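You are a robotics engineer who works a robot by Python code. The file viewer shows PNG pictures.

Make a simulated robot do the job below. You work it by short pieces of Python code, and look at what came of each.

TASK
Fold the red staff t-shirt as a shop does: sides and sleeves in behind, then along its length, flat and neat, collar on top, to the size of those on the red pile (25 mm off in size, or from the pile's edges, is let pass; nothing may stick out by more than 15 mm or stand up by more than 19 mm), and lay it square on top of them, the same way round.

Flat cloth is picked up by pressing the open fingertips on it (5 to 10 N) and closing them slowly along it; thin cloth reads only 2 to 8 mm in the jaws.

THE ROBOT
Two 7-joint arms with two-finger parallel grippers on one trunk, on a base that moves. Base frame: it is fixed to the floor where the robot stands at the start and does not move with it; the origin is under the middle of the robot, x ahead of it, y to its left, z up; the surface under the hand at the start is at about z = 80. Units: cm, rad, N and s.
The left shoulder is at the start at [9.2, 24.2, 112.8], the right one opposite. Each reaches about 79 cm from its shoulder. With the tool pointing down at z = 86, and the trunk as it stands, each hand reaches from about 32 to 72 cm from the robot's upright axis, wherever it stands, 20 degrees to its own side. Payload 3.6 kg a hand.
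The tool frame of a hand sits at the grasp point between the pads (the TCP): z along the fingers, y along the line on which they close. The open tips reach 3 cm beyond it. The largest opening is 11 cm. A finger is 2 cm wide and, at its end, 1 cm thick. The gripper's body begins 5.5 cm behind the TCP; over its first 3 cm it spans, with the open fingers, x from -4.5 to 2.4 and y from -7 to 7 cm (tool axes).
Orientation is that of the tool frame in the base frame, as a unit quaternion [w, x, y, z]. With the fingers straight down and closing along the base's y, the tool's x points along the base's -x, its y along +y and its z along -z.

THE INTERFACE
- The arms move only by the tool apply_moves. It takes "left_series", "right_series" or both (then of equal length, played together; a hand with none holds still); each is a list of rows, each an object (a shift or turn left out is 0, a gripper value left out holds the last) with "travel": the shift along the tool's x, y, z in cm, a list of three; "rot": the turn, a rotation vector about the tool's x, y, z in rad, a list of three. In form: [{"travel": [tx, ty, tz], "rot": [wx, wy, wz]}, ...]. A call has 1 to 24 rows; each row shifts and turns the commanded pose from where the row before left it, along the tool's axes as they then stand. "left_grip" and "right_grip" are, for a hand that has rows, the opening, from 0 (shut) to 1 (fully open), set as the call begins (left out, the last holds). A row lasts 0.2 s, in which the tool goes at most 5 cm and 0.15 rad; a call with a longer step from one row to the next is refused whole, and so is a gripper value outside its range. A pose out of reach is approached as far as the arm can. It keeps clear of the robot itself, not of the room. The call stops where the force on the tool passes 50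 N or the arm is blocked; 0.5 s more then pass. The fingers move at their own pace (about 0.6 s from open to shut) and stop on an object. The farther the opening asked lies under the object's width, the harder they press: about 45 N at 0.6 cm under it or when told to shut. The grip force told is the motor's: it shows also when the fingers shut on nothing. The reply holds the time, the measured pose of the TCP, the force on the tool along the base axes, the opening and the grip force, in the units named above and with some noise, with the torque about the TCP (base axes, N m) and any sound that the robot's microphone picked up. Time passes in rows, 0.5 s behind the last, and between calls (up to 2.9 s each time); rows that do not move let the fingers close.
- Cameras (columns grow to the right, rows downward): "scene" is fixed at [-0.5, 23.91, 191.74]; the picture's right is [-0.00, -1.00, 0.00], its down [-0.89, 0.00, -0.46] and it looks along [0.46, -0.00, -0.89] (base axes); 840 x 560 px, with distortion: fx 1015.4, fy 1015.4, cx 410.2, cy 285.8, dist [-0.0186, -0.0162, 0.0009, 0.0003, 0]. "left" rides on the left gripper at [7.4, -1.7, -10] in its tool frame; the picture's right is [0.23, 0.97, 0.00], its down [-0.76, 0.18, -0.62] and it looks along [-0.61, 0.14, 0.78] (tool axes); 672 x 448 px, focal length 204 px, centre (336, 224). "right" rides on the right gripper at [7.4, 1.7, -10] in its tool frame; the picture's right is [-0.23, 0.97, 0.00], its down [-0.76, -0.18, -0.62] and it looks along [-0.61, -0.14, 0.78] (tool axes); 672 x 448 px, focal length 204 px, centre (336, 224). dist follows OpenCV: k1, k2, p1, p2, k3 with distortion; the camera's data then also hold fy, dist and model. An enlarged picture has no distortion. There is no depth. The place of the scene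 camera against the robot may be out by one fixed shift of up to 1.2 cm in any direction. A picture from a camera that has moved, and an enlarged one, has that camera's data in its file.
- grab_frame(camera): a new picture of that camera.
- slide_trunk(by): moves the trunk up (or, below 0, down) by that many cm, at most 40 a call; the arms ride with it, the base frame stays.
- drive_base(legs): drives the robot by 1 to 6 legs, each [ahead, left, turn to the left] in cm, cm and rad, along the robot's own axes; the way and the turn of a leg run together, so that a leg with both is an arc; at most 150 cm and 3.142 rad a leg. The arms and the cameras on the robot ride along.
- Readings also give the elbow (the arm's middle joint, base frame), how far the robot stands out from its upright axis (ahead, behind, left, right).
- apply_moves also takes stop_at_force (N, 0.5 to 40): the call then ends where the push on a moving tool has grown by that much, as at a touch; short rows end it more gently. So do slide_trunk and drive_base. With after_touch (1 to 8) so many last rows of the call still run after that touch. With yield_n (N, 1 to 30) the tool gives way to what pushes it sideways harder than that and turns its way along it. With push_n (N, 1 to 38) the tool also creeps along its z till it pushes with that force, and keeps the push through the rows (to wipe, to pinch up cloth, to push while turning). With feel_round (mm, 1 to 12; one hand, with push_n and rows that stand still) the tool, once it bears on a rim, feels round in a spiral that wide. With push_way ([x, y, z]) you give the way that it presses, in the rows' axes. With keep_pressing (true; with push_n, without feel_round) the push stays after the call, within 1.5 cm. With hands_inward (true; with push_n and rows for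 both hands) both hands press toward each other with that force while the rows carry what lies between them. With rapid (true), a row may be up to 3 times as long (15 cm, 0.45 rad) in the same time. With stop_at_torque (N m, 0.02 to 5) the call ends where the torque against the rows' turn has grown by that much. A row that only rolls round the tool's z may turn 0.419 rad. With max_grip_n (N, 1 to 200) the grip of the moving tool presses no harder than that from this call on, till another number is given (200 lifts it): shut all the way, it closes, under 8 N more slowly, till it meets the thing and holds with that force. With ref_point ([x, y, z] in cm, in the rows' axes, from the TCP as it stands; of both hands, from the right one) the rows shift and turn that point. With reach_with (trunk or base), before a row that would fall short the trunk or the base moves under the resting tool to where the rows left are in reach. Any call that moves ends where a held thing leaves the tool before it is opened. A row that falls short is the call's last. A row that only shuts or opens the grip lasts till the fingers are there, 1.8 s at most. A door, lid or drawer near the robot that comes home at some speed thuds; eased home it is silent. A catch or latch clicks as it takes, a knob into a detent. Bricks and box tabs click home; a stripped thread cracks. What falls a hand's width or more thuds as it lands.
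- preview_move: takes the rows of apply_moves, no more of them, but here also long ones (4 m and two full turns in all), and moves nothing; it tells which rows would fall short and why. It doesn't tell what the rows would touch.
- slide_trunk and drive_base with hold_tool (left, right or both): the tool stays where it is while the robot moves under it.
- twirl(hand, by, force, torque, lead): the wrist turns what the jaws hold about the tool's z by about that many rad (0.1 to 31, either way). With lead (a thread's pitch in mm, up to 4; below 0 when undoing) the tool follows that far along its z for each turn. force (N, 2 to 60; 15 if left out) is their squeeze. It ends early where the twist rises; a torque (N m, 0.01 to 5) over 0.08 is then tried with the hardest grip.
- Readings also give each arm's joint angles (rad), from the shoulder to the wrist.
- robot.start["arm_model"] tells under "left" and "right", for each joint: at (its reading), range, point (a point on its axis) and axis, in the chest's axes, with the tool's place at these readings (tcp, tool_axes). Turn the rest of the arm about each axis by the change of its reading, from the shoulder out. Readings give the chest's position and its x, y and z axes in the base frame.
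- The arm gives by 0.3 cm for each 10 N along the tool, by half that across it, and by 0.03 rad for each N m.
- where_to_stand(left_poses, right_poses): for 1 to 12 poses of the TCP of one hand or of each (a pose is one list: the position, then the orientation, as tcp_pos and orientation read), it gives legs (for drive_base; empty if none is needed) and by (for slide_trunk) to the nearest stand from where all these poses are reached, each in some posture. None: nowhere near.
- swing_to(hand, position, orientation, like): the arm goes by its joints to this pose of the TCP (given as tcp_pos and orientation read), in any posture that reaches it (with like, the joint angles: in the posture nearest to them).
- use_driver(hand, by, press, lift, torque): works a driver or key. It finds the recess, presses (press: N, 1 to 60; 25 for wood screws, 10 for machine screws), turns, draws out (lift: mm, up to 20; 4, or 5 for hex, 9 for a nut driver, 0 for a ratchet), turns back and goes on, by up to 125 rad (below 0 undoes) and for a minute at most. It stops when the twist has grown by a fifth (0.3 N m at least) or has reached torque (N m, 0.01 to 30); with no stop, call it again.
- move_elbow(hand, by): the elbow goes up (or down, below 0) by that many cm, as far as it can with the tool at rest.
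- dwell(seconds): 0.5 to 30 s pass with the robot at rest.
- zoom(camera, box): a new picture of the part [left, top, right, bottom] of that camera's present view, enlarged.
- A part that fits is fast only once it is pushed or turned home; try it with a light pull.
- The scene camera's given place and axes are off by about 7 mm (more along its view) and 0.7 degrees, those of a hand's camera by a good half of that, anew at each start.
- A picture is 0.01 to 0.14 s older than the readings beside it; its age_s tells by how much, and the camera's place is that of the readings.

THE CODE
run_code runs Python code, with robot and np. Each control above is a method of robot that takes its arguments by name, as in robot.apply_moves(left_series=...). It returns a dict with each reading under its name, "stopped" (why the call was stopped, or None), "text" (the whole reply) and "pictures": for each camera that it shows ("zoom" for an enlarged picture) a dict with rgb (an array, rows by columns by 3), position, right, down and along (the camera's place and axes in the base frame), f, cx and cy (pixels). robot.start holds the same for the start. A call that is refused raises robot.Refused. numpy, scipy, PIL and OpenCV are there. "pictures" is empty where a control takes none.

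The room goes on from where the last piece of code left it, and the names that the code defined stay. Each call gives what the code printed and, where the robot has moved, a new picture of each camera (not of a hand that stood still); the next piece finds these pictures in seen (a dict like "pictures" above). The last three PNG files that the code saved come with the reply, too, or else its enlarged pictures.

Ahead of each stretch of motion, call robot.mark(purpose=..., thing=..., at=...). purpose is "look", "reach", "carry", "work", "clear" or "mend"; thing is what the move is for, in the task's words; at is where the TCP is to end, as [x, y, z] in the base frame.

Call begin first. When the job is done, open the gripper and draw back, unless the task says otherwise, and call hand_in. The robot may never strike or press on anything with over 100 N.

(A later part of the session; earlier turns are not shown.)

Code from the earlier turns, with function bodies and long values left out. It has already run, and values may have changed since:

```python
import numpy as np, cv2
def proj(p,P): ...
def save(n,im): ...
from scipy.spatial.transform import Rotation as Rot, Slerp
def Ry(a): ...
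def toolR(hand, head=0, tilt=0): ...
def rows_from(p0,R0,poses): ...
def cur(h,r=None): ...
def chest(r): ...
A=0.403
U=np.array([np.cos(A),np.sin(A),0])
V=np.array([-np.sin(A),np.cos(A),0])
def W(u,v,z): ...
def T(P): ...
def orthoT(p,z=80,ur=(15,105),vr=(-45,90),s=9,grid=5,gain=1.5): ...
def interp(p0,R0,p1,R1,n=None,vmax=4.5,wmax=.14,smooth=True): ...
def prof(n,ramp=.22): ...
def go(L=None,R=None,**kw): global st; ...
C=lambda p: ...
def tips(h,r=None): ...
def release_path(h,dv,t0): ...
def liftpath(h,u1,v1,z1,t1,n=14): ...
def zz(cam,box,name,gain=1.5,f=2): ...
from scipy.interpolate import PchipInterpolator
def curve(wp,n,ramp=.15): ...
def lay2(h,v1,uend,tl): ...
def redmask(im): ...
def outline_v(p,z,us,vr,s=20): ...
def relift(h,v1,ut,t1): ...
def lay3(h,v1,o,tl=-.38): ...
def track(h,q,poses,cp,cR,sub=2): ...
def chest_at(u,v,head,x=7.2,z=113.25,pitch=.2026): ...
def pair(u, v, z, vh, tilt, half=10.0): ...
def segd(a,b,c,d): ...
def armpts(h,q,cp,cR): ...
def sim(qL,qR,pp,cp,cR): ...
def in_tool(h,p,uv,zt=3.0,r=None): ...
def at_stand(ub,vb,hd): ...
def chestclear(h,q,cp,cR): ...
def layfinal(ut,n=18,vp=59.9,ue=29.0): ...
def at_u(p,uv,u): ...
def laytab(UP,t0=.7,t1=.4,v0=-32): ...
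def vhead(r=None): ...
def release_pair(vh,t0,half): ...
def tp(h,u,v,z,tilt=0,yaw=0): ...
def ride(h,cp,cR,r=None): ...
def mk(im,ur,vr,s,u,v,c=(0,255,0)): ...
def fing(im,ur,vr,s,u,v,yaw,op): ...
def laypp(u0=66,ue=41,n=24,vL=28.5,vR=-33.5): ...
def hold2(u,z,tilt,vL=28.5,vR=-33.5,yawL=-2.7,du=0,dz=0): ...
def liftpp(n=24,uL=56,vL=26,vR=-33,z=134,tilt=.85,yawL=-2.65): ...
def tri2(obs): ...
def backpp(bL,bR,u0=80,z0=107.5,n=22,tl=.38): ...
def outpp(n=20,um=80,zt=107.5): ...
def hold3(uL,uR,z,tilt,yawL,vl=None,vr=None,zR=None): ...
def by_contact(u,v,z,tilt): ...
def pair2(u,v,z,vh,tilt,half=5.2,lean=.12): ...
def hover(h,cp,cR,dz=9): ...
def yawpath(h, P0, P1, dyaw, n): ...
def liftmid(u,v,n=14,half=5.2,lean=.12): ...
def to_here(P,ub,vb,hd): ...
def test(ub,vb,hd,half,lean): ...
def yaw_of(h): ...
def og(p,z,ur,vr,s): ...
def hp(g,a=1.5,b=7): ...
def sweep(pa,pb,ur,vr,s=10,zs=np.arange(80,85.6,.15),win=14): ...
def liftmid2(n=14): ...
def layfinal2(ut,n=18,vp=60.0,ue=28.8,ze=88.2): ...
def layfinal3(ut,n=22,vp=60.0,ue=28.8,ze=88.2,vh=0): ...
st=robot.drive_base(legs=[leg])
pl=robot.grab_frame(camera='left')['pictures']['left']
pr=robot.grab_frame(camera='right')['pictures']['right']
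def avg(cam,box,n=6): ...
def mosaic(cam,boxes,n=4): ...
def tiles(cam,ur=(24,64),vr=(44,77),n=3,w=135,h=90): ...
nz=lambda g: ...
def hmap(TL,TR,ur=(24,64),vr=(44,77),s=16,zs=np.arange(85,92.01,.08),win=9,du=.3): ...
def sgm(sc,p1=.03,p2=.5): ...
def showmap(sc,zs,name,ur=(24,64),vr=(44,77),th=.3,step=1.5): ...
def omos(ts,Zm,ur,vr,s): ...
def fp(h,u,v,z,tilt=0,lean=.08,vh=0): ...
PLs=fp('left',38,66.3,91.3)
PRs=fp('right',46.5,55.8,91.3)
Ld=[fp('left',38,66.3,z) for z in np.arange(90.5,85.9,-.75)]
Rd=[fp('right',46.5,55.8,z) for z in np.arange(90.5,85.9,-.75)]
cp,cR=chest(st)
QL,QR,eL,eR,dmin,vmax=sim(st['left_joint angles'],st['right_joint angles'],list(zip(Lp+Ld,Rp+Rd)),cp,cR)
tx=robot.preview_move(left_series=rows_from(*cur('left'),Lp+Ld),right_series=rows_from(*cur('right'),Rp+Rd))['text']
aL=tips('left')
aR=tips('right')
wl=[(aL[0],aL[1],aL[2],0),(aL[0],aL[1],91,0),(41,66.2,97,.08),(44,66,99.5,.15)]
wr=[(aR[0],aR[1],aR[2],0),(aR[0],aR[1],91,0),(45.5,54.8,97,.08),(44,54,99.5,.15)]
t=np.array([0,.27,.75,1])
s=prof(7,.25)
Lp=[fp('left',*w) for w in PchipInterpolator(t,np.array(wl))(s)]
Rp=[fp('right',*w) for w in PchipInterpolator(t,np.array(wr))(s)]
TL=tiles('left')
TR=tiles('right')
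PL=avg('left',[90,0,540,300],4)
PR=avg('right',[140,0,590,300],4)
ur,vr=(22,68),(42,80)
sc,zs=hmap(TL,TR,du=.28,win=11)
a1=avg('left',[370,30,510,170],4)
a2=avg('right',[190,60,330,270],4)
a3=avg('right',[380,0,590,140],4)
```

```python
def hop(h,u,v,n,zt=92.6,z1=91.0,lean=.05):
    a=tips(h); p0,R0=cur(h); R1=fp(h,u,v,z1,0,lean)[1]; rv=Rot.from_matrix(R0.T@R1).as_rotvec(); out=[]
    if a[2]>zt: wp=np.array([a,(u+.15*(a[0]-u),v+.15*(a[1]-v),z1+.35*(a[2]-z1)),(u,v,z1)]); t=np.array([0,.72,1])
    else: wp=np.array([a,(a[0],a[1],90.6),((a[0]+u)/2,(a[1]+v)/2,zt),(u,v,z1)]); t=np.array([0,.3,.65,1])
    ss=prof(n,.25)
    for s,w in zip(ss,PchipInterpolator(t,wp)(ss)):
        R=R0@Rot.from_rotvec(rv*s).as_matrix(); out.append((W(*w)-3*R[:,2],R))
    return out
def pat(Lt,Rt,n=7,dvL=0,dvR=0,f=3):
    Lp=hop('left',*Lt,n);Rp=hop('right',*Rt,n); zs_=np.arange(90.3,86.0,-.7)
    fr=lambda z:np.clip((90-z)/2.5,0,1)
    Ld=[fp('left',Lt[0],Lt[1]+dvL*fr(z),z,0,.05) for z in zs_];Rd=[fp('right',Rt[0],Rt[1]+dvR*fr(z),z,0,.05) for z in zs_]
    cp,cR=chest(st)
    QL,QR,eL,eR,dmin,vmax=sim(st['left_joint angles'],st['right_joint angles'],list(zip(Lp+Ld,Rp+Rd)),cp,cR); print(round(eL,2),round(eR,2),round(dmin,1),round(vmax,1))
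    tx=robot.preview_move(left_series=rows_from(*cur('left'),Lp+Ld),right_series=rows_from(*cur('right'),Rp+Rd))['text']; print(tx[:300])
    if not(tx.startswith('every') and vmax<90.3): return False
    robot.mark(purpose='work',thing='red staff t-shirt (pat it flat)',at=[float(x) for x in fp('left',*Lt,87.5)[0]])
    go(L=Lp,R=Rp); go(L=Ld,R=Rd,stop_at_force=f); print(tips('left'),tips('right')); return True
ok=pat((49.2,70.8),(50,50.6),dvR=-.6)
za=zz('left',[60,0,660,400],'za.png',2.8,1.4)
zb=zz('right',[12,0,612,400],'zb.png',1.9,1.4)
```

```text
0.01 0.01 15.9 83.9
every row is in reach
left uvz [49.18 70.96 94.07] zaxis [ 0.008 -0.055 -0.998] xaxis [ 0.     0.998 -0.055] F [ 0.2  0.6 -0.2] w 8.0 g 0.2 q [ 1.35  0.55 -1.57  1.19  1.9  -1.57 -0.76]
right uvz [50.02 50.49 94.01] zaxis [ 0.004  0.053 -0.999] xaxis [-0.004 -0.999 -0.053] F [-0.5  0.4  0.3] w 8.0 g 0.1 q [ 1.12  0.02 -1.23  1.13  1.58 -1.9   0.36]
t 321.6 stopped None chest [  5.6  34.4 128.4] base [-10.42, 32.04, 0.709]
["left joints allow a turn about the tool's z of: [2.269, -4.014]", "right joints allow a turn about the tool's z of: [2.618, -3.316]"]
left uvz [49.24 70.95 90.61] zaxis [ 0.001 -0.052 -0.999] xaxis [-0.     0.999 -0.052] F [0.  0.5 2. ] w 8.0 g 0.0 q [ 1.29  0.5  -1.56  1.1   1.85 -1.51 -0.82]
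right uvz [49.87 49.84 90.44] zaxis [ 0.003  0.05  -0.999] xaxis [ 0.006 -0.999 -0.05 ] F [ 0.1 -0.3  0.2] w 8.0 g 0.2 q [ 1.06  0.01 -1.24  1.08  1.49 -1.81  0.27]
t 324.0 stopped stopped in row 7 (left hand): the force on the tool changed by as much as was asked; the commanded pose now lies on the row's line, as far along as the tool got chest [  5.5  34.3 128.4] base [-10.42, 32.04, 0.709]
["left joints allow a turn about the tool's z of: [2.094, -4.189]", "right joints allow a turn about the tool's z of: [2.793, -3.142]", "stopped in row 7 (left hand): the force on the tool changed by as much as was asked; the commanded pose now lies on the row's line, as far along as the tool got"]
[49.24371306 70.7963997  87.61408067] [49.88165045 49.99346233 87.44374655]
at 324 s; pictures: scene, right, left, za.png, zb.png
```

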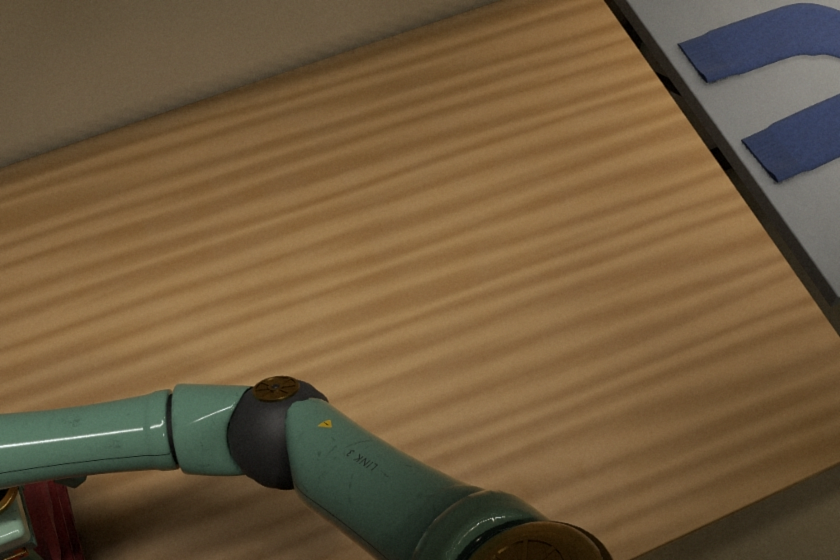

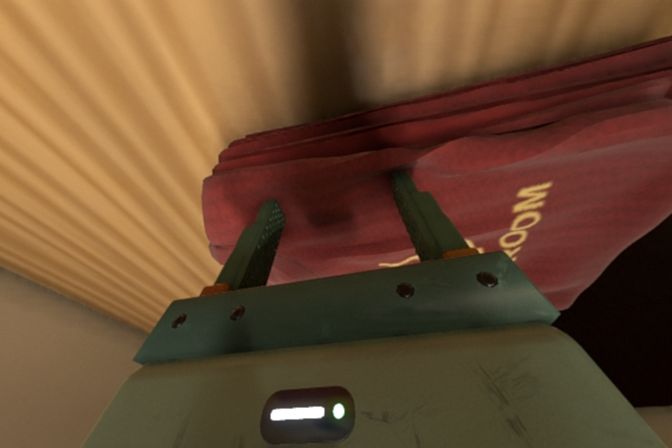

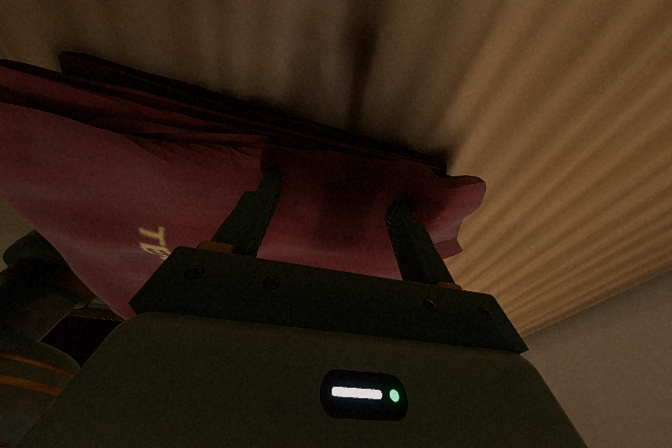

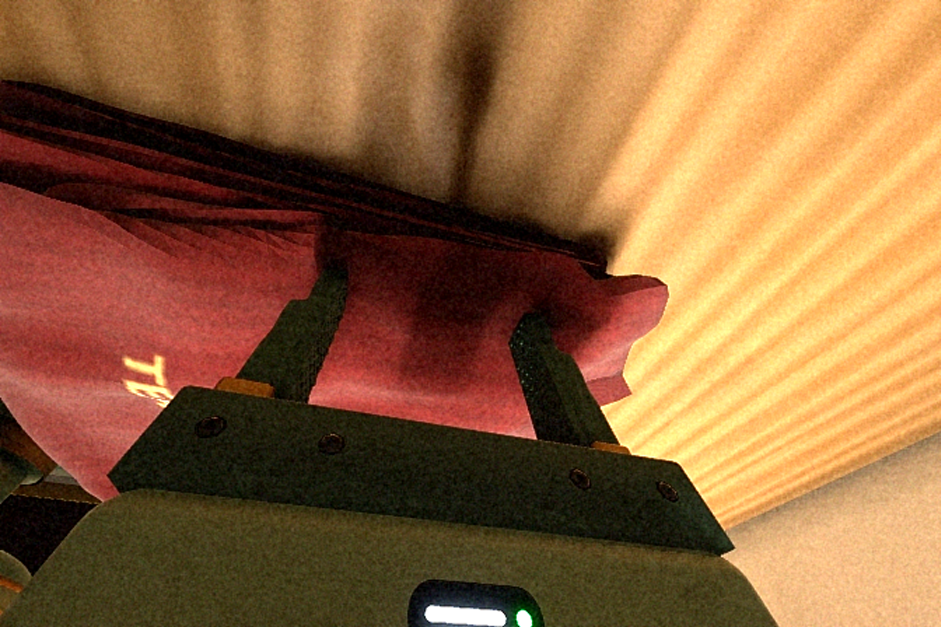

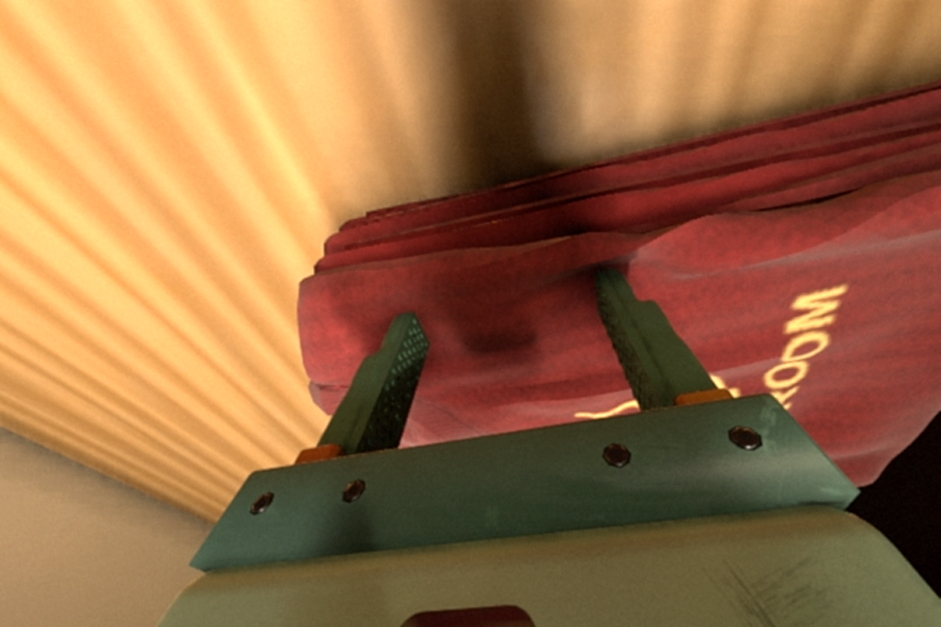

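```python
ok=pat((49.3,64.6),(35.2,50.6),n=8,dvR=-.7,dvL=.2)
if ok: ok=pat((35,68.6),(35.2,55.5),n=8,dvL=1.0,dvR=-.3)
if ok:
    aL=tips('left');aR=tips('right')
    wl=[(aL[0],aL[1],aL[2],0),(aL[0],aL[1],91,0),(38,67.5,98,.08),(41,66,102,.15)]
    wr=[(aR[0],aR[1],aR[2],0),(aR[0],aR[1],91,0),(38,54.6,98,.08),(41,54,102,.15)]
    t=np.array([0,.25,.72,1]);s=prof(7,.25)
    Lp=[fp('left',*w) for w in PchipInterpolator(t,np.array(wl))(s)];Rp=[fp('right',*w) for w in PchipInterpolator(t,np.array(wr))(s)]
    robot.mark(purpose='clear',thing='red staff t-shirt',at=[float(x) for x in Lp[-1][0]])
    go(L=Lp,R=Rp)
    TL=tiles('left');TR=tiles('right')
    PL=avg('left',[110,0,560,300],4); PR=avg('right',[120,0,570,300],4)
    ur,vr=(22,68),(42,80)
    save('ol.png',orthoT(PL,88.3,ur,vr,20,grid=2,gain=3.0));save('or.png',orthoT(PR,88.3,ur,vr,20,grid=2,gain=2.0))
    sc,zs=hmap(TL,TR,du=.28,win=11); Zm,q=showmap(sc,zs,'h.png')
```

```text
0.02 0.01 20.6 78.8
every row is in reach
left uvz [49.27 64.69 93.97] zaxis [-0.001 -0.046 -0.999] xaxis [-0.     0.999 -0.046] F [ 0.4  0.6 -0.4] w 8.0 g 0.1 q [ 1.35  0.46 -1.58  1.26  1.87 -1.59 -0.58]
right uvz [35.33 50.43 94.05] zaxis [-0.005  0.047 -0.999] xaxis [ 0.006 -0.999 -0.047] F [-0.4  0.1 -0.1] w 8.0 g 0.0 q [ 1.05  0.05 -1.42  1.62  1.65 -2.03  0.89]
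t 328.1 stopped None chest [  5.6  34.4 128.4] base [-10.42, 32.04, 0.709]
["left joints allow a turn about the tool's z of: [2.443, -4.014]", "right joints allow a turn about the tool's z of: [2.094, -3.84]"]
left uvz [49.31 64.9  90.54] zaxis [-0.002 -0.054 -0.999] xaxis [-0.002  0.999 -0.054] F [0.2 0.5 2.3] w 8.0 g 0.0 q [ 1.28  0.43 -1.57  1.18  1.82 -1.53 -0.66]
right uvz [35.22 49.73 90.43] zaxis [-0.002  0.054 -0.999] xaxis [-0.003 -0.999 -0.054] F [-0.1  0.4  0.6] w 8.0 g 0.0 q [ 0.97  0.07 -1.43  1.59  1.52 -1.94  0.81]
t 330.4 stopped stopped in row 7 (left hand): the force on the tool changed by as much as was asked; the commanded pose now lies on the row's line, as far along as the tool got chest [  5.5  34.3 128.4] base [-10.42, 32.04, 0.709]
["left joints allow a turn about the tool's z of: [2.269, -4.014]", "right joints allow a turn about the tool's z of: [2.269, -3.665]", "stopped in row 7 (left hand): the force on the tool changed by as much as was asked; the commanded pose now lies on the row's line, as far along as the tool got"]
[49.30568907 64.73659799 87.54444535] [35.2098119  49.89481558 87.43435297]
0.02 0.01 15.3 85.9
every row is in reach
left uvz [34.92 68.8  93.93] zaxis [-0.001 -0.049 -0.999] xaxis [-0.003  0.999 -0.049] F [ 0.5  0.7 -0.2] w 8.0 g 0.1 q [ 1.28  0.92 -1.61  1.9   1.74 -1.55 -0.4 ]
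right uvz [35.24 55.38 94.02] zaxis [ 0.005  0.051 -0.999] xaxis [-0.003 -0.999 -0.051] F [-0.4  0.2  0.1] w 8.0 g 0.1 q [ 1.07 -0.11 -1.42  1.4   1.61 -1.98  0.82]
t 332.6 stopped None chest [  5.6  34.4 128.4] base [-10.42, 32.04, 0.709]
["left joints allow a turn about the tool's z of: [2.618, -3.316]", "right joints allow a turn about the tool's z of: [2.094, -3.665]"]
left uvz [35.05 69.65 90.43] zaxis [ 0.002 -0.049 -0.999] xaxis [-0.003  0.999 -0.049] F [ 0.1 -0.3  2.3] w 8.0 g 0.0 q [ 1.2   0.9  -1.61  1.82  1.66 -1.47 -0.48]
right uvz [35.19 54.98 90.3 ] zaxis [ 0.004  0.048 -0.999] xaxis [-0.004 -0.999 -0.048] F [-0.7  0.2  0.6] w 8.03 g 0.1 q [ 1.   -0.11 -1.44  1.34  1.5  -1.88  0.74]
t 335.1 stopped stopped in row 7 (left hand): the force on the tool changed by as much as was asked; the commanded pose now lies on the row's line, as far along as the tool got chest [  5.5  34.3 128.4] base [-10.42, 32.04, 0.709]
["left joints allow a turn about the tool's z of: [2.443, -3.491]", "right joints allow a turn about the tool's z of: [2.269, -3.665]", "stopped in row 7 (left hand): the force on the tool changed by as much as was asked; the commanded pose now lies on the row's line, as far along as the tool got"]
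[35.05907638 69.50423653 87.43365877] [35.20507958 55.12760248 87.303515  ]
left uvz [ 40.5   66.26 104.92] zaxis [ 0.148 -0.082 -0.986] xaxis [ 0.02   0.997 -0.08 ] F [ 0.3  0.7 -0.4] w 8.0 g 0.1 q [ 1.47  0.87 -1.5   1.93  1.9  -1.66 -0.32]
right uvz [ 40.7   53.81 104.96] zaxis [ 0.144  0.082 -0.986] xaxis [ 0.014 -0.997 -0.081] F [-0.1  0.2 -0.2] w 8.0 g 0.0 q [ 1.33 -0.02 -1.37  1.56  1.82 -2.13  0.94]
t 336.9 stopped None chest [  5.6  34.4 128.4] base [-10.42, 32.04, 0.709]
["left joints allow a turn about the tool's z of: [2.793, -3.665]", "right joints allow a turn about the tool's z of: [2.094, -4.014]"]
     73.0 71.5 70.0 68.5 67.0 65.5 64.0 62.5 61.0 59.5 58.0 56.5 55.0 53.5 52.0 50.5 49.0 47.5
60      .    .    .    .    .    .    .    .    .    .    .    .    .    .    .    .    .    .
58      .    .    .    .    .    .    . 87.9 87.9    .    .    .    .    .    .    .    .    .
56      .    .    .    .    .    .    .    . 88.1    .    .    .    .    .    .    .    .    .
54      .    . 89.6 89.6    . 89.6 89.7    .    .    .    .    . 86.0    .    .    . 89.4 89.4
52      . 90.0 89.5 89.4 89.6 89.6 89.8    . 89.2 89.3 89.6 89.9    . 89.2 89.4 89.7 85.1    .
50   89.9 89.9 89.4 89.2 89.5 89.6 89.9 89.8 89.5 89.5 89.6 89.8 85.2 89.1 89.2 89.6    . 86.7
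48      . 89.8 89.5 89.2    . 89.6    . 90.0 89.6 89.6 89.6 89.9    . 89.0 89.1    .    .    .
46      . 89.6 89.6    . 89.9 89.7 89.5 89.9 89.7 89.6 89.6    .    . 89.0 89.0    .    .    .
44      . 89.7 89.7 89.8 89.7 89.5 89.4    . 89.8    . 89.6 89.6    . 89.2    .    .    .    .
42      . 90.0 89.8 89.6 89.5 89.4 89.4    .    .    .    .    .    .    .    .    .    .    .
40      . 89.8 89.4 89.6 89.6 89.6 89.6 89.6    .    .    .    .    .    . 87.0    . 86.2    .
38      .    . 89.3 89.2 89.4 89.7    . 89.7 89.6    .    .    .    .    .    . 91.3 88.8    .
36      .    . 89.2 89.1    .    .    .    .    .    .    .    .    .    .    .    .    .    .
34      .    .    .    .    .    .    .    .    .    .    .    .    .    .    .    .    .    .
32      .    .    .    .    .    .    .    .    .    .    .    .    .    .    .    .    .    .
30      .    .    .    .    .    .    . 86.5 86.7    .    . 85.7 85.8    .    .    .    .    .
28      .    .    .    . 89.6 89.6    . 85.0    .    .    .    .    .    .    .    .    .    .
26      .    .    .    . 85.2    .    .    .    . 85.7    .    .    . 85.1 85.0    .    .    .
median 89.5599999999999 p10 86.19999999999997 p99 90.11999999999989 335.875
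at 337 s; pictures: scene, right, left, ol.png, or.png, h.png
```

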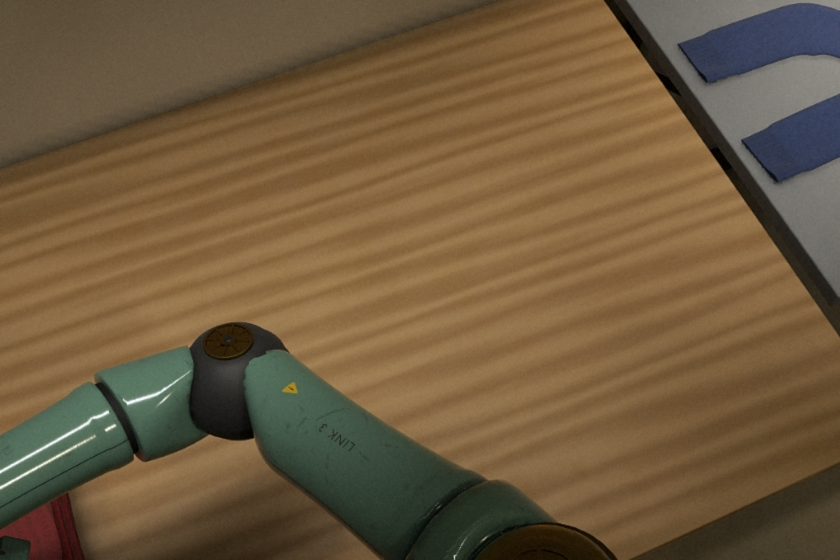

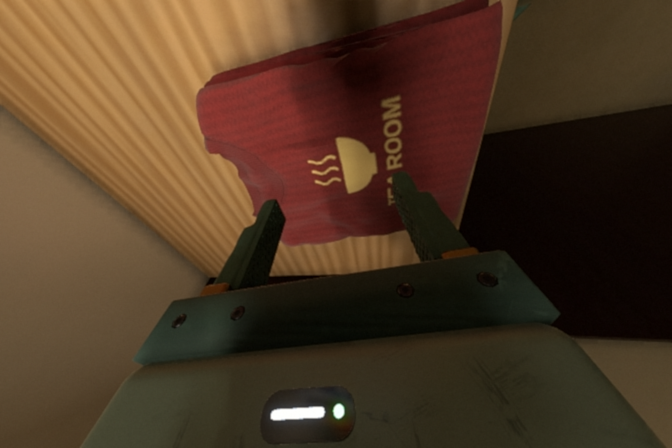

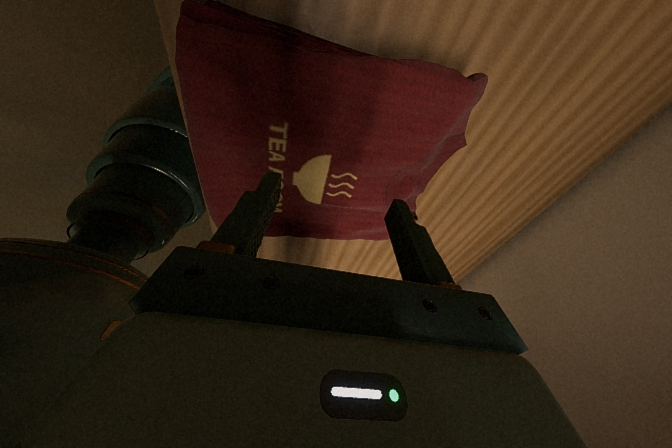

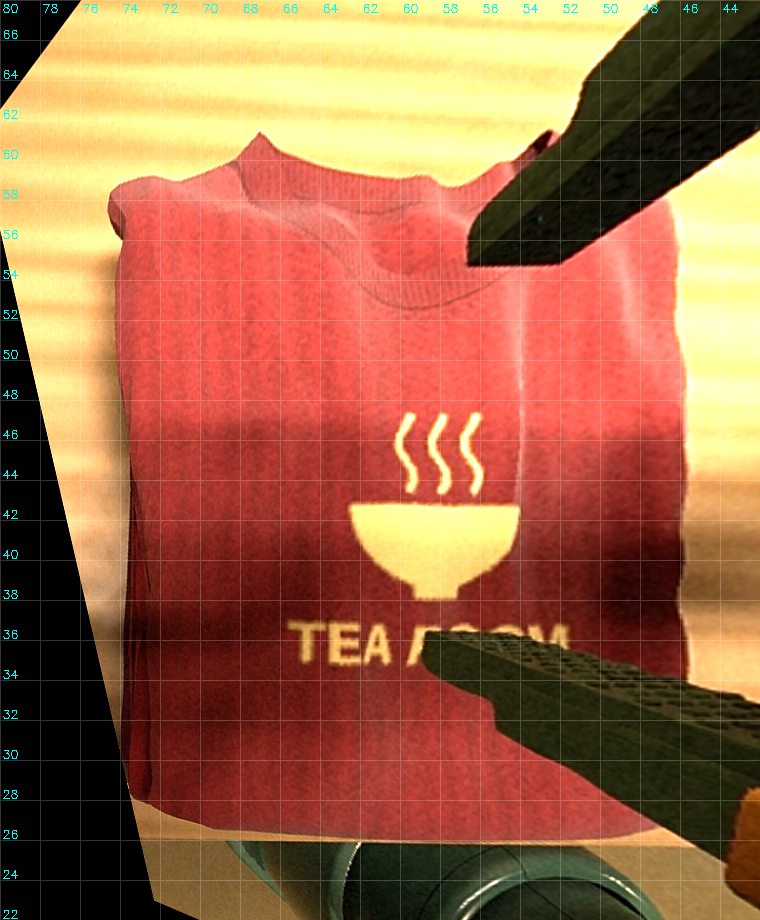

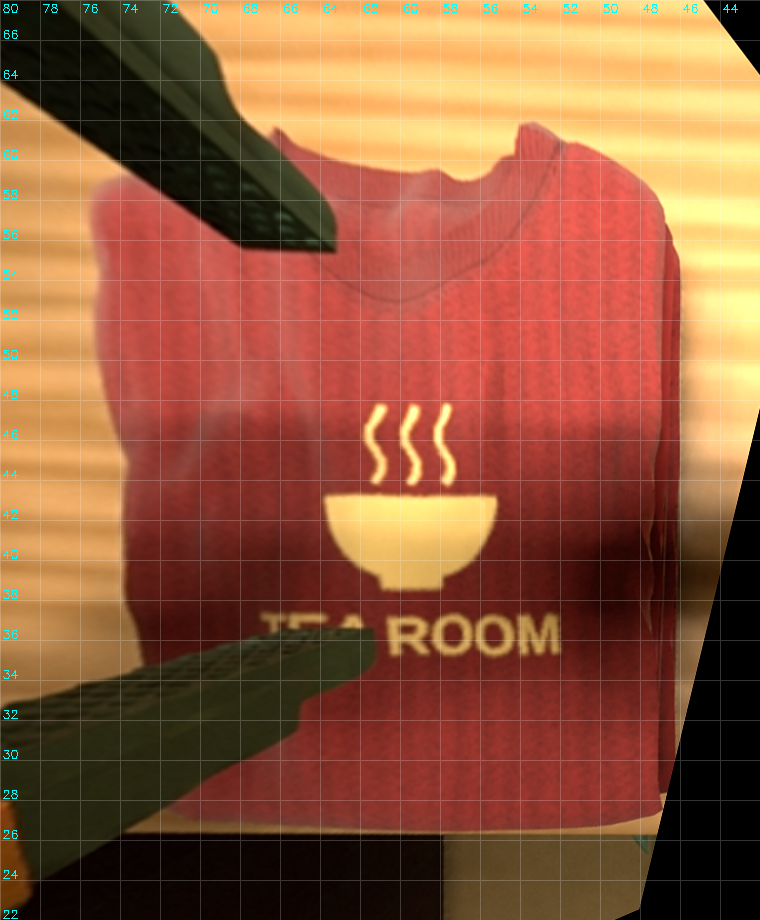

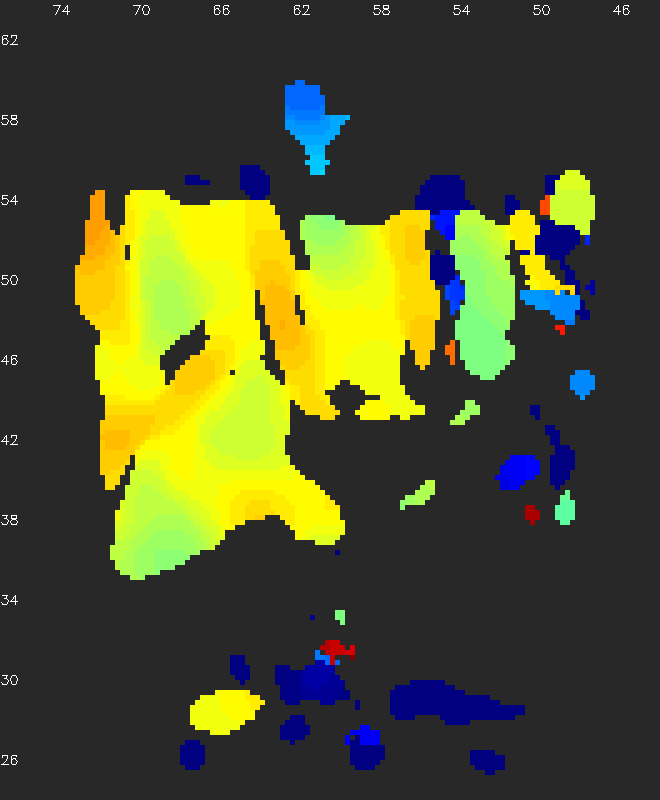

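```python
def tiles2(cam,pts,n=4,w=120,h=80):
    p=robot.grab_frame(camera=cam)['pictures'][cam]; out=[]
    for P in pts:
        x,y=proj(p,P); t=avg(cam,[int(x-w/2),int(y-h/2),int(x+w/2),int(y+h/2)],n)
        r=t['rgb']; t['g']=cv2.GaussianBlur(np.log(r.sum(2)+4),(0,0),1.5); t['m']=(r[...,0]>1.15*r[...,1]).astype(np.float32); out.append(t)
    return out
pts=[W(u,v,80.45) for u in (72,) for v in (66,58)]
tl=tiles2('left',pts);tr=tiles2('right',pts)
ur,vr=(67,82),(50,72)
gl,ml=omos(tl,80.45,ur,vr,24);gr,mr=omos(tr,80.45,ur,vr,24)
nz=lambda g:np.clip(128+2500*(cv2.GaussianBlur(g,(0,0),1.5)-cv2.GaussianBlur(g,(0,0),14)),0,255).astype(np.uint8)
save('m.png',np.dstack([np.hstack([nz(gl),nz(gr)])]*3))
# print features by hand: bowl corners and the collar seam
def bowl(p):
    im=orthoT(p,89.3,(37,44.5),(53,66),40,grid=0,gain=1).astype(float); g=im[...,1]; m=g>(.5*(np.percentile(g,97)+np.percentile(g,10)))
    n,lab,stt,cen=cv2.connectedComponentsWithStats(m.astype(np.uint8)); i=1+np.argmax(stt[1:,4]); return 44.5-cen[i][1]/40,66-cen[i][0]/40
print(bowl(PL),bowl(PR),T(np.array(PL['position'])),T(np.array(PR['position'])))
```

```text
(np.float64(40.788637824710115), np.float64(58.851535155598945)) (np.float64(41.14891001753617), np.float64(58.94102641385357)) [ 37.46947014  74.37338844 114.03      ] [ 37.61441963  45.6450768  113.99      ]
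at 337 s; pictures: m.png
```

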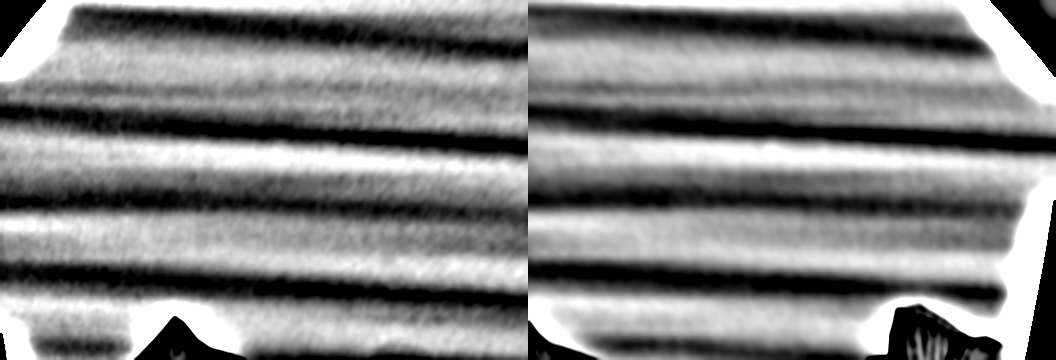

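```python
def og2(p,z,ur,vr,s):
    Hh=int(round((ur[1]-ur[0])*s));Wd=int(round((vr[1]-vr[0])*s))
    X=ur[1]-(np.arange(Hh)+.5)/s; Y=vr[1]-(np.arange(Wd)+.5)/s
    XX,YY=np.meshgrid(X,Y,indexing='ij')
    uv=np.nan_to_num(proj(p,XX[...,None]*U+YY[...,None]*V+np.array([0,0,z])),nan=-100).astype(np.float32)
    g=np.log(p['rgb'][...,0].astype(np.float32)+4); g=cv2.remap(g,uv[...,0],uv[...,1],cv2.INTER_CUBIC,borderMode=cv2.BORDER_REPLICATE)
    return cv2.GaussianBlur(g,(0,0),2.5)-cv2.GaussianBlur(g,(0,0),10)
print(T(np.array(pl['position'])),T(np.array(pr['position'])))
res=[]
for z in np.arange(83.5,88,.15):
    for du in np.arange(-.2,.7,.1):
        a=og2(pl,z,(51,58),(54.5,65.5),10);b=og2(pr,z,(51+du,58+du),(54.5,65.5),10); res.append((np.corrcoef(a.ravel(),b.ravel())[0,1],z,du))
print(np.round(sorted(res)[-4:],2))
a=og2(pl,86,(49,64),(50,70),25);b=og2(pr,86,(49,64),(50,70),25)
save('m.png',np.dstack([np.clip(128+1500*np.hstack([a,b]),0,255).astype(np.uint8)]*3))
```

```text
[ 59.21590781  73.28791689 131.5       ] [ 59.36703064  46.15499294 131.43      ]
[[ 0.92 86.8   0.2 ]
 [ 0.93 86.8   0.1 ]
 [ 0.93 86.65  0.2 ]
 [ 0.93 86.65  0.1 ]]
at 337 s; pictures: m.png
```

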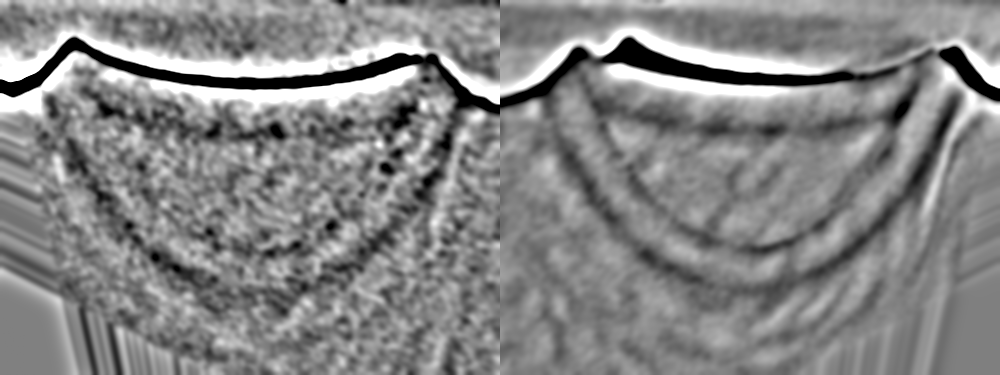

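```python
def pat2(Lt,Rt,n=7,dvL=0,dvR=0,f=3.5,lean=.05):
    Lp=hop('left',*Lt,n,lean=lean);Rp=hop('right',*Rt,n,lean=lean); zs_=np.arange(90.3,86.0,-.7)
    fr=lambda z:np.clip((89.6-z)/2.2,0,1)
    Ld=[fp('left',Lt[0],Lt[1]+dvL*fr(z),z,0,lean) for z in zs_];Rd=[fp('right',Rt[0],Rt[1]+dvR*fr(z),z,0,lean) for z in zs_]
    cp,cR=chest(st)
    QL,QR,eL,eR,dmin,vmax=sim(st['left_joint angles'],st['right_joint angles'],list(zip(Lp+Ld,Rp+Rd)),cp,cR); print(round(eL,2),round(eR,2),round(dmin,1),round(vmax,1))
    tx=robot.preview_move(left_series=rows_from(*cur('left'),Lp+Ld),right_series=rows_from(*cur('right'),Rp+Rd))['text']; print(tx[:300])
    if not(tx.startswith('every') and vmax<90.3): return False
    robot.mark(purpose='work',thing='red staff t-shirt (smooth it flat)',at=[float(x) for x in fp('left',*Lt,87.5)[0]])
    go(L=Lp,R=Rp); go(L=Ld,R=Rd,stop_at_force=f); print(tips('left'),tips('right')); return True
ok=pat2((48.3,63.4),(48.3,55.2),n=6,dvL=.6,dvR=-1.0,lean=.17)
if ok: ok=pat2((46.7,71.3),(46.5,50.2),n=8,dvL=.1,dvR=-1.0)
if ok:
    aL=tips('left');aR=tips('right')
    wl=[(aL[0],aL[1],aL[2],0),(aL[0],aL[1],91,0),(42,68.5,99,.08),(37,66,105,.2)]
    wr=[(aR[0],aR[1],aR[2],0),(aR[0],aR[1],91,0),(42,52,99,.08),(37,54,105,.2)]
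    t=np.array([0,.22,.66,1]);s=prof(9,.25)
    Lp=[fp('left',*w) for w in PchipInterpolator(t,np.array(wl))(s)];Rp=[fp('right',*w) for w in PchipInterpolator(t,np.array(wr))(s)]
    cp,cR=chest(st); print(sim(st['left_joint angles'],st['right_joint angles'],list(zip(Lp,Rp)),cp,cR)[2:])
    robot.mark(purpose='clear',thing='red staff t-shirt',at=[float(x) for x in Lp[-1][0]])
    go(L=Lp,R=Rp,left_grip=1,right_grip=1)
    TL=tiles('left');TR=tiles('right')
    PL=avg('left',[130,0,580,300],4); PR=avg('right',[100,0,550,300],4)
    ur,vr=(22,68),(42,80)
    save('ol.png',orthoT(PL,88.3,ur,vr,20,grid=2,gain=3.0));save('or.png',orthoT(PR,88.3,ur,vr,20,grid=2,gain=2.0))
    sc,zs=hmap(TL,TR,du=.33,win=11); Zm,q=showmap(sc,zs,'h.png')
```

```text
0.02 0.01 14.9 85.0
every row is in reach
left uvz [48.37 63.98 94.  ] zaxis [ 0.003 -0.163 -0.987] xaxis [-0.004  0.987 -0.163] F [ 0.3  0.6 -0.6] w 8.0 g 0.1 q [ 1.29  0.51 -1.49  1.3   1.91 -1.57 -0.63]
right uvz [48.25 54.67 93.9 ] zaxis [-0.003  0.166 -0.986] xaxis [ 0.005 -0.986 -0.166] F [-0.4  0.5  0.4] w 8.0 g 0.0 q [ 1.1  -0.05 -1.22  1.09  1.5  -1.75  0.29]
t 339.1 stopped None chest [  5.6  34.4 128.4] base [-10.42, 32.04, 0.709]
["left joints allow a turn about the tool's z of: [2.443, -4.014]", "right joints allow a turn about the tool's z of: [2.618, -3.316]"]
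left uvz [48.31 64.37 90.62] zaxis [-0.003 -0.173 -0.985] xaxis [ 0.004  0.985 -0.174] F [ 0.6 -0.5  2.1] w 8.0 g 0.0 q [ 1.22  0.48 -1.48  1.22  1.86 -1.52 -0.73]
right uvz [48.34 53.82 90.56] zaxis [-0.     0.167 -0.986] xaxis [-0.004 -0.986 -0.167] F [-0.5  0.2  0.2] w 8.0 g 0.1 q [ 1.05 -0.04 -1.23  1.05  1.43 -1.67  0.23]
t 341.5 stopped stopped in row 6 (left hand): the force on the tool changed by as much as was asked; the commanded pose now lies on the row's line, as far along as the tool got chest [  5.5  34.3 128.4] base [-10.42, 32.04, 0.709]
["left joints allow a turn about the tool's z of: [2.269, -3.84]", "right joints allow a turn about the tool's z of: [2.793, -3.142]", "stopped in row 6 (left hand): the force on the tool changed by as much as was asked; the commanded pose now lies on the row's line, as far along as the tool got"]
[48.29720137 63.85208431 87.66550609] [48.34096488 54.32437615 87.60211634]
0.01 0.01 15.2 80.8
every row is in reach
left uvz [46.73 71.56 93.87] zaxis [-0.005 -0.051 -0.999] xaxis [-0.     0.999 -0.051] F [ 0.2  0.5 -0.2] w 8.0 g 0.0 q [ 1.29  0.62 -1.49  1.31  1.86 -1.63 -0.7 ]
right uvz [46.49 49.92 93.93] zaxis [-0.003  0.058 -0.998] xaxis [ 0.    -0.998 -0.058] F [-0.  -0.1  0.2] w 8.0 g 0.1 q [ 1.09  0.07 -1.27  1.31  1.6  -1.94  0.5 ]
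t 343.6 stopped None chest [  5.6  34.4 128.4] base [-10.42, 32.04, 0.709]
["left joints allow a turn about the tool's z of: [2.269, -3.84]", "right joints allow a turn about the tool's z of: [2.443, -3.491]"]
left uvz [46.68 71.51 90.48] zaxis [ 0.006 -0.046 -0.999] xaxis [ 0.     0.999 -0.046] F [0.2 0.5 2.3] w 8.0 g 0.1 q [ 1.23  0.6  -1.48  1.25  1.78 -1.54 -0.75]
right uvz [46.51 49.08 90.32] zaxis [ 0.004  0.045 -0.999] xaxis [ 0.    -0.999 -0.045] F [-0.6  0.7  0.5] w 8.0 g 0.1 q [ 1.03  0.07 -1.28  1.26  1.51 -1.86  0.42]
t 346.1 stopped stopped in row 7 (left hand): the force on the tool changed by as much as was asked; the commanded pose now lies on the row's line, as far along as the tool got chest [  5.5  34.3 128.4] base [-10.42, 32.04, 0.709]
["left joints allow a turn about the tool's z of: [2.269, -3.84]", "right joints allow a turn about the tool's z of: [2.618, -3.316]", "stopped in row 7 (left hand): the force on the tool changed by as much as was asked; the commanded pose now lies on the row's line, as far along as the tool got"]
[46.7041446  71.37176998 87.48324698] [46.51578991 49.22014941 87.32312101]
(np.float64(0.013589581293199112), np.float64(0.009458963432050884), np.float64(15.51339929905714), np.float64(87.1810744484973))
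left uvz [ 36.46  66.23 107.83] zaxis [ 0.199 -0.081 -0.977] xaxis [ 0.013  0.997 -0.08 ] F [ 0.2  0.7 -0.5] w 11.0 g 0.0 q [ 1.47  1.   -1.43  2.14  1.91 -1.7  -0.21]
right uvz [ 36.39  53.74 107.9 ] zaxis [ 0.201  0.081 -0.976] xaxis [ 0.015 -0.997 -0.08 ] F [-0.3 -0.1  0.2] w 11.0 g 0.0 q [ 1.42 -0.06 -1.42  1.69  1.92 -2.21  1.18]
t 348.3 stopped None chest [  5.6  34.4 128.5] base [-10.42, 32.04, 0.709]
["left joints allow a turn about the tool's z of: [3.316, -3.316]", "right joints allow a turn about the tool's z of: [1.92, -4.363]"]
     73.0 71.5 70.0 68.5 67.0 65.5 64.0 62.5 61.0 59.5 58.0 56.5 55.0 53.5 52.0 50.5 49.0 47.5
60      .    .    .    .    .    .    .    .    .    .    .    .    .    .    .    .    .    .
58      .    .    .    .    . 88.4    .    .    .    .    .    .    . 86.9    . 88.5 88.6    .
56      .    . 85.9 85.9    . 85.2    .    .    .    .    .    .    . 89.6 89.7 89.7 89.6    .
54      .    .    .    .    .    . 90.0 88.1    .    .    . 89.5 89.3 89.4 89.8 89.7 89.5 89.5
52      .    .    . 87.2 87.1    . 89.9 89.6 89.5 89.3 89.4 89.5 89.3 89.2 89.6 89.6 89.2 89.2
50      .    .    . 85.7    .    . 89.9 89.9 89.6 89.6 89.6 89.6    . 89.2 89.2 89.3 89.2 89.2
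48      .    .    .    .    . 89.5 90.0 90.0 89.8 89.7 89.6 89.8 89.8 89.2 89.1 89.1 89.1 89.2
46      . 87.6 85.9    .    . 86.4    . 89.8 89.7 89.6 89.6 89.8 89.8 89.1 89.0 88.9 88.9    .
44      .    . 85.6    . 88.5 89.5 89.4 89.7 89.8 89.6 89.6 89.6    . 89.0 88.9 88.8 88.9    .
42      .    .    .    . 89.6 89.6 89.4    .    .    .    .    .    . 88.9 88.9 88.8 89.0    .
40      .    .    . 89.6 89.8 89.8 89.6 89.6    .    .    .    . 89.0 88.9 88.9 88.8    .    .
38      .    . 89.4 89.4 89.5 89.9 90.0 89.8 89.7    .    . 88.9 88.8 88.8 88.8 88.9    .    .
36      .    . 89.2 89.2 89.2    .    .    . 89.3    . 89.0 88.8 88.8 88.8 88.8    .    .    .
34      .    . 89.2 89.2 89.2    . 90.1    . 89.1 88.9 88.8 88.8 88.8 88.8 88.8    . 89.5    .
32      .    .    . 89.6 89.4 85.2 90.1 90.0    . 88.9 88.8 88.8 88.8 88.8 88.8 88.9    .    .
30      .    .    . 89.8    .    .    .    . 89.4 89.2    .    .    .    .    .    . 90.5    .
28      .    .    .    .    .    .    .    . 89.3 89.3 85.2    .    .    .    .    .    .    .
26      .    .    .    .    .    .    .    . 85.2 85.2    .    .    .    .    .    .    .    .
median 89.23999999999991 p10 87.15999999999995 p99 90.51999999999988 491.75
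at 348 s; pictures: scene, right, left, ol.png, or.png, h.png
```

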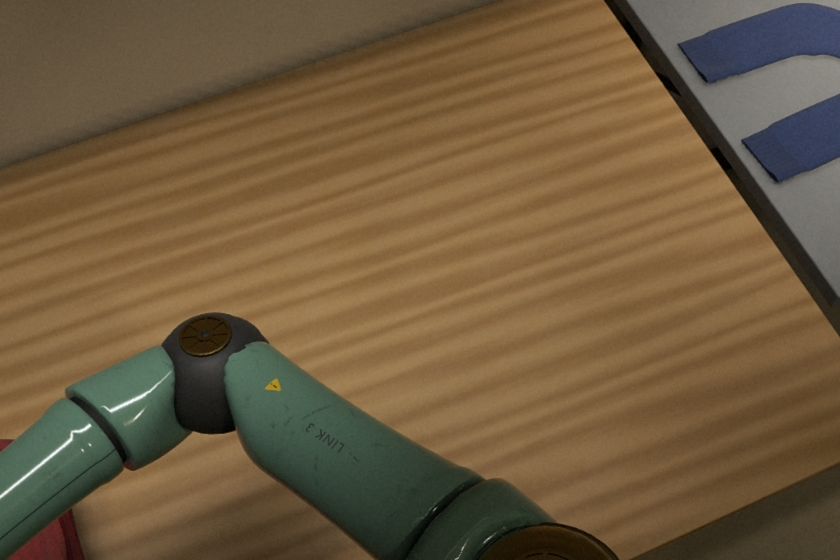

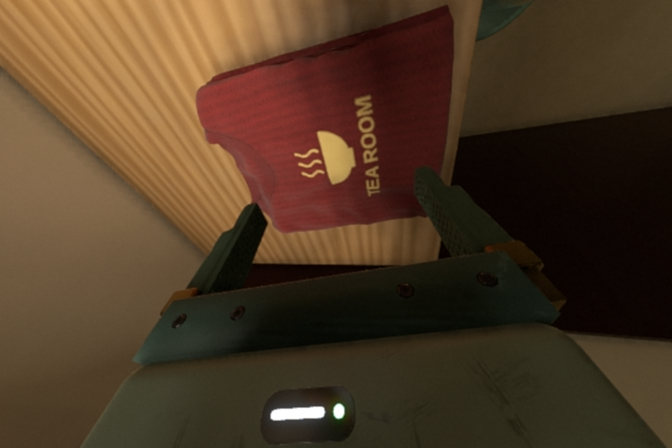

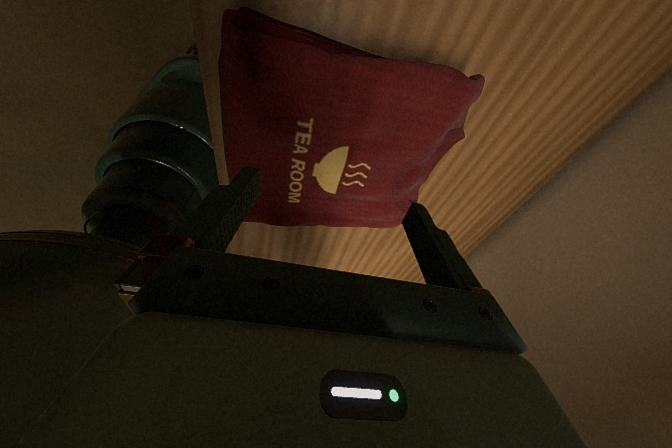

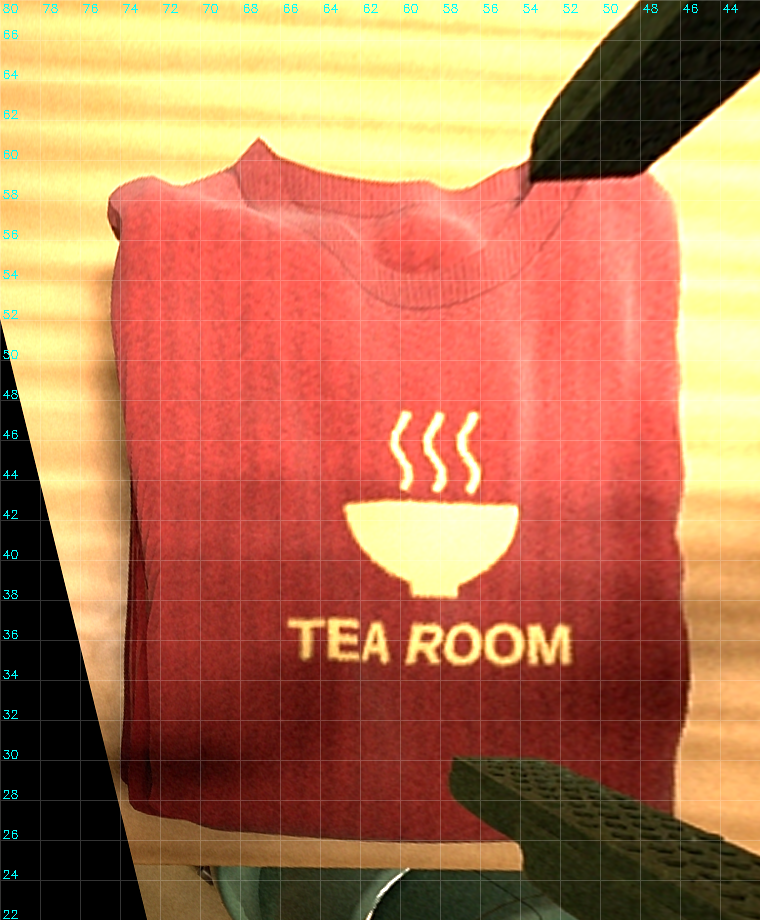

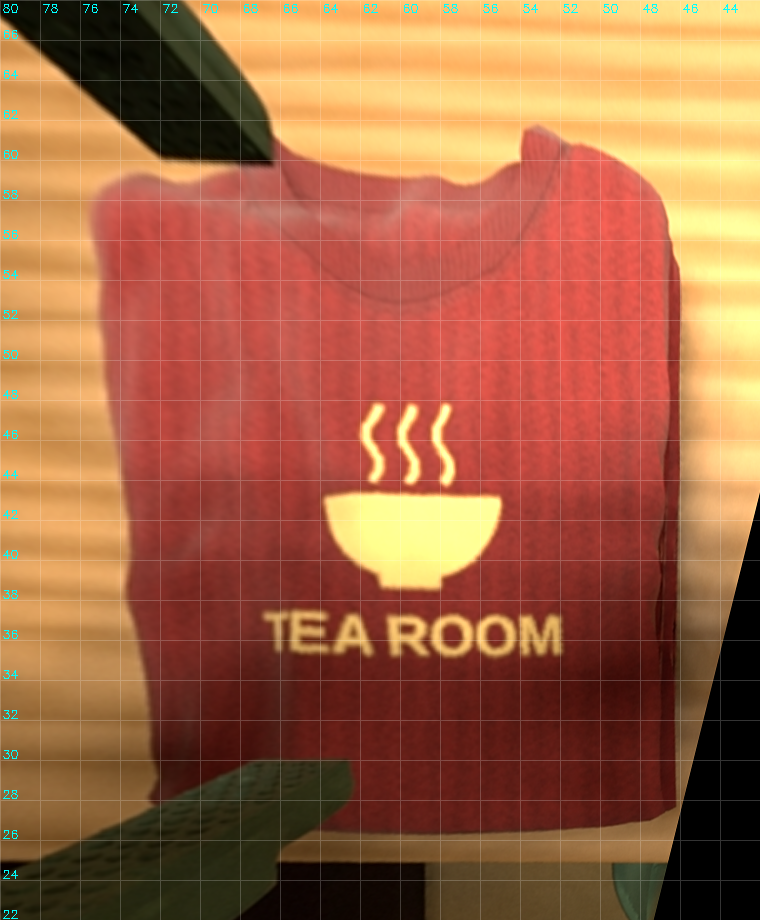

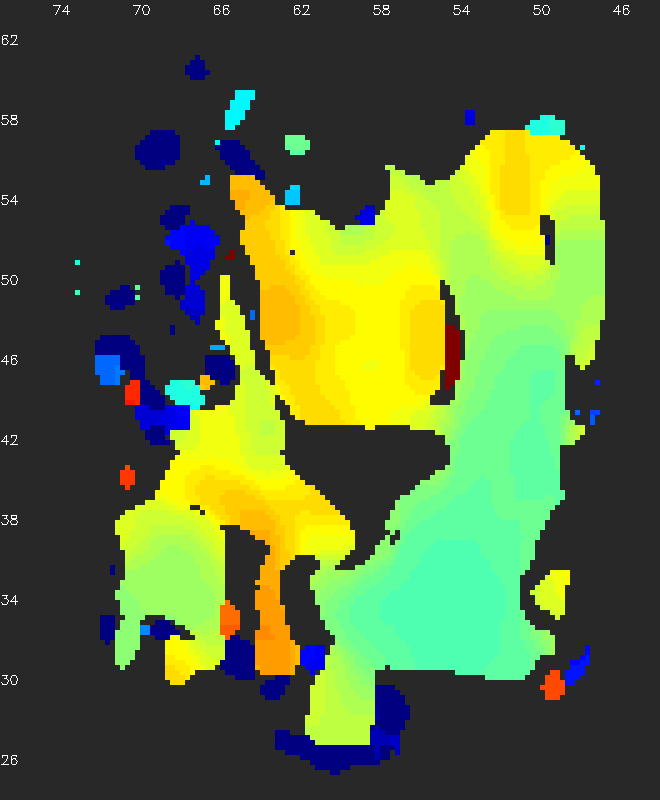

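```python
from PIL import Image
r=robot.grab_frame(camera='scene')
Image.fromarray(r['pictures']['scene']['rgb']).save('/tmp/final_scene.png')
r2=robot.grab_frame(camera='left')
Image.fromarray(r2['pictures']['left']['rgb']).save('/tmp/final_left.png')
r3=robot.grab_frame(camera='right')
Image.fromarray(r3['pictures']['right']['rgb']).save('/tmp/final_right.png')
print(r['text'][:1500])
```

```text
taken
at 348 s; pictures: final_scene.png, final_left.png, final_right.png
```

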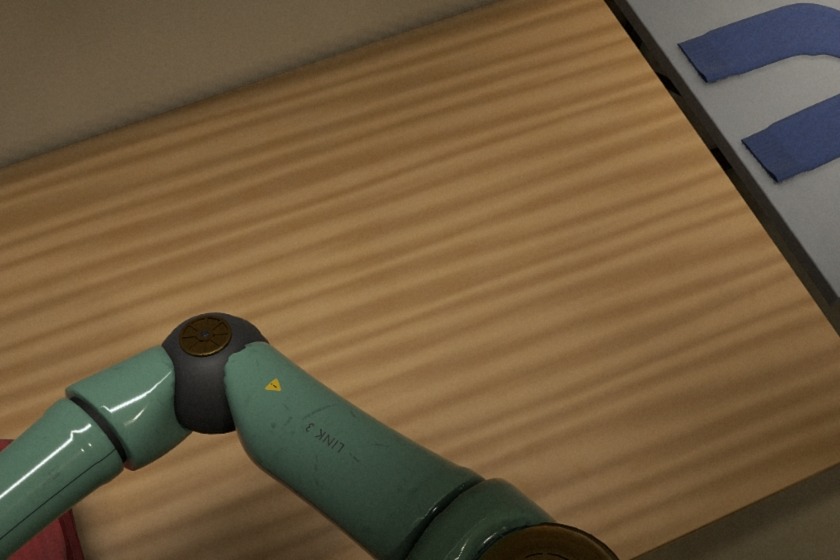

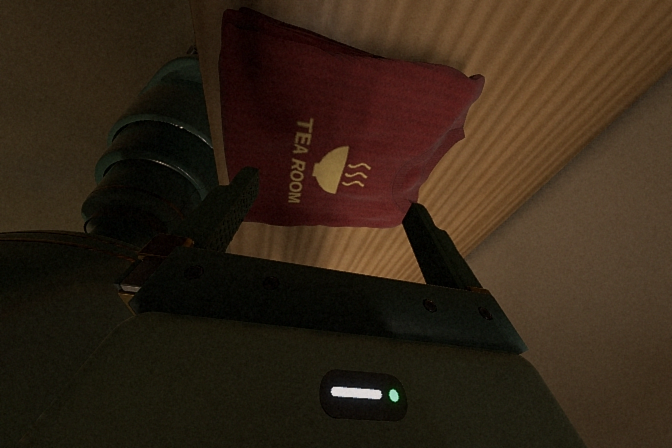

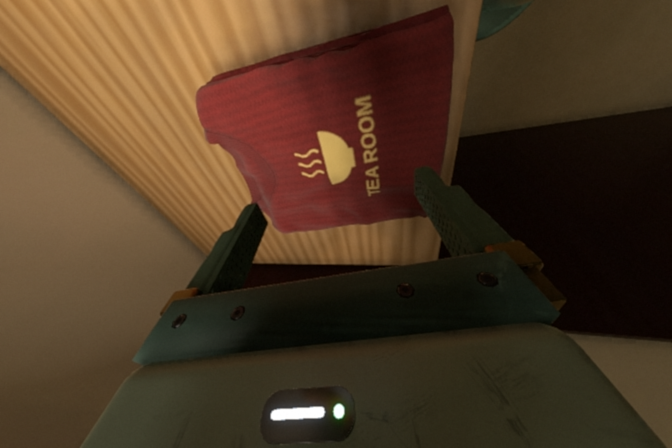

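Request:
hand_in()

```text
Handed in.
```

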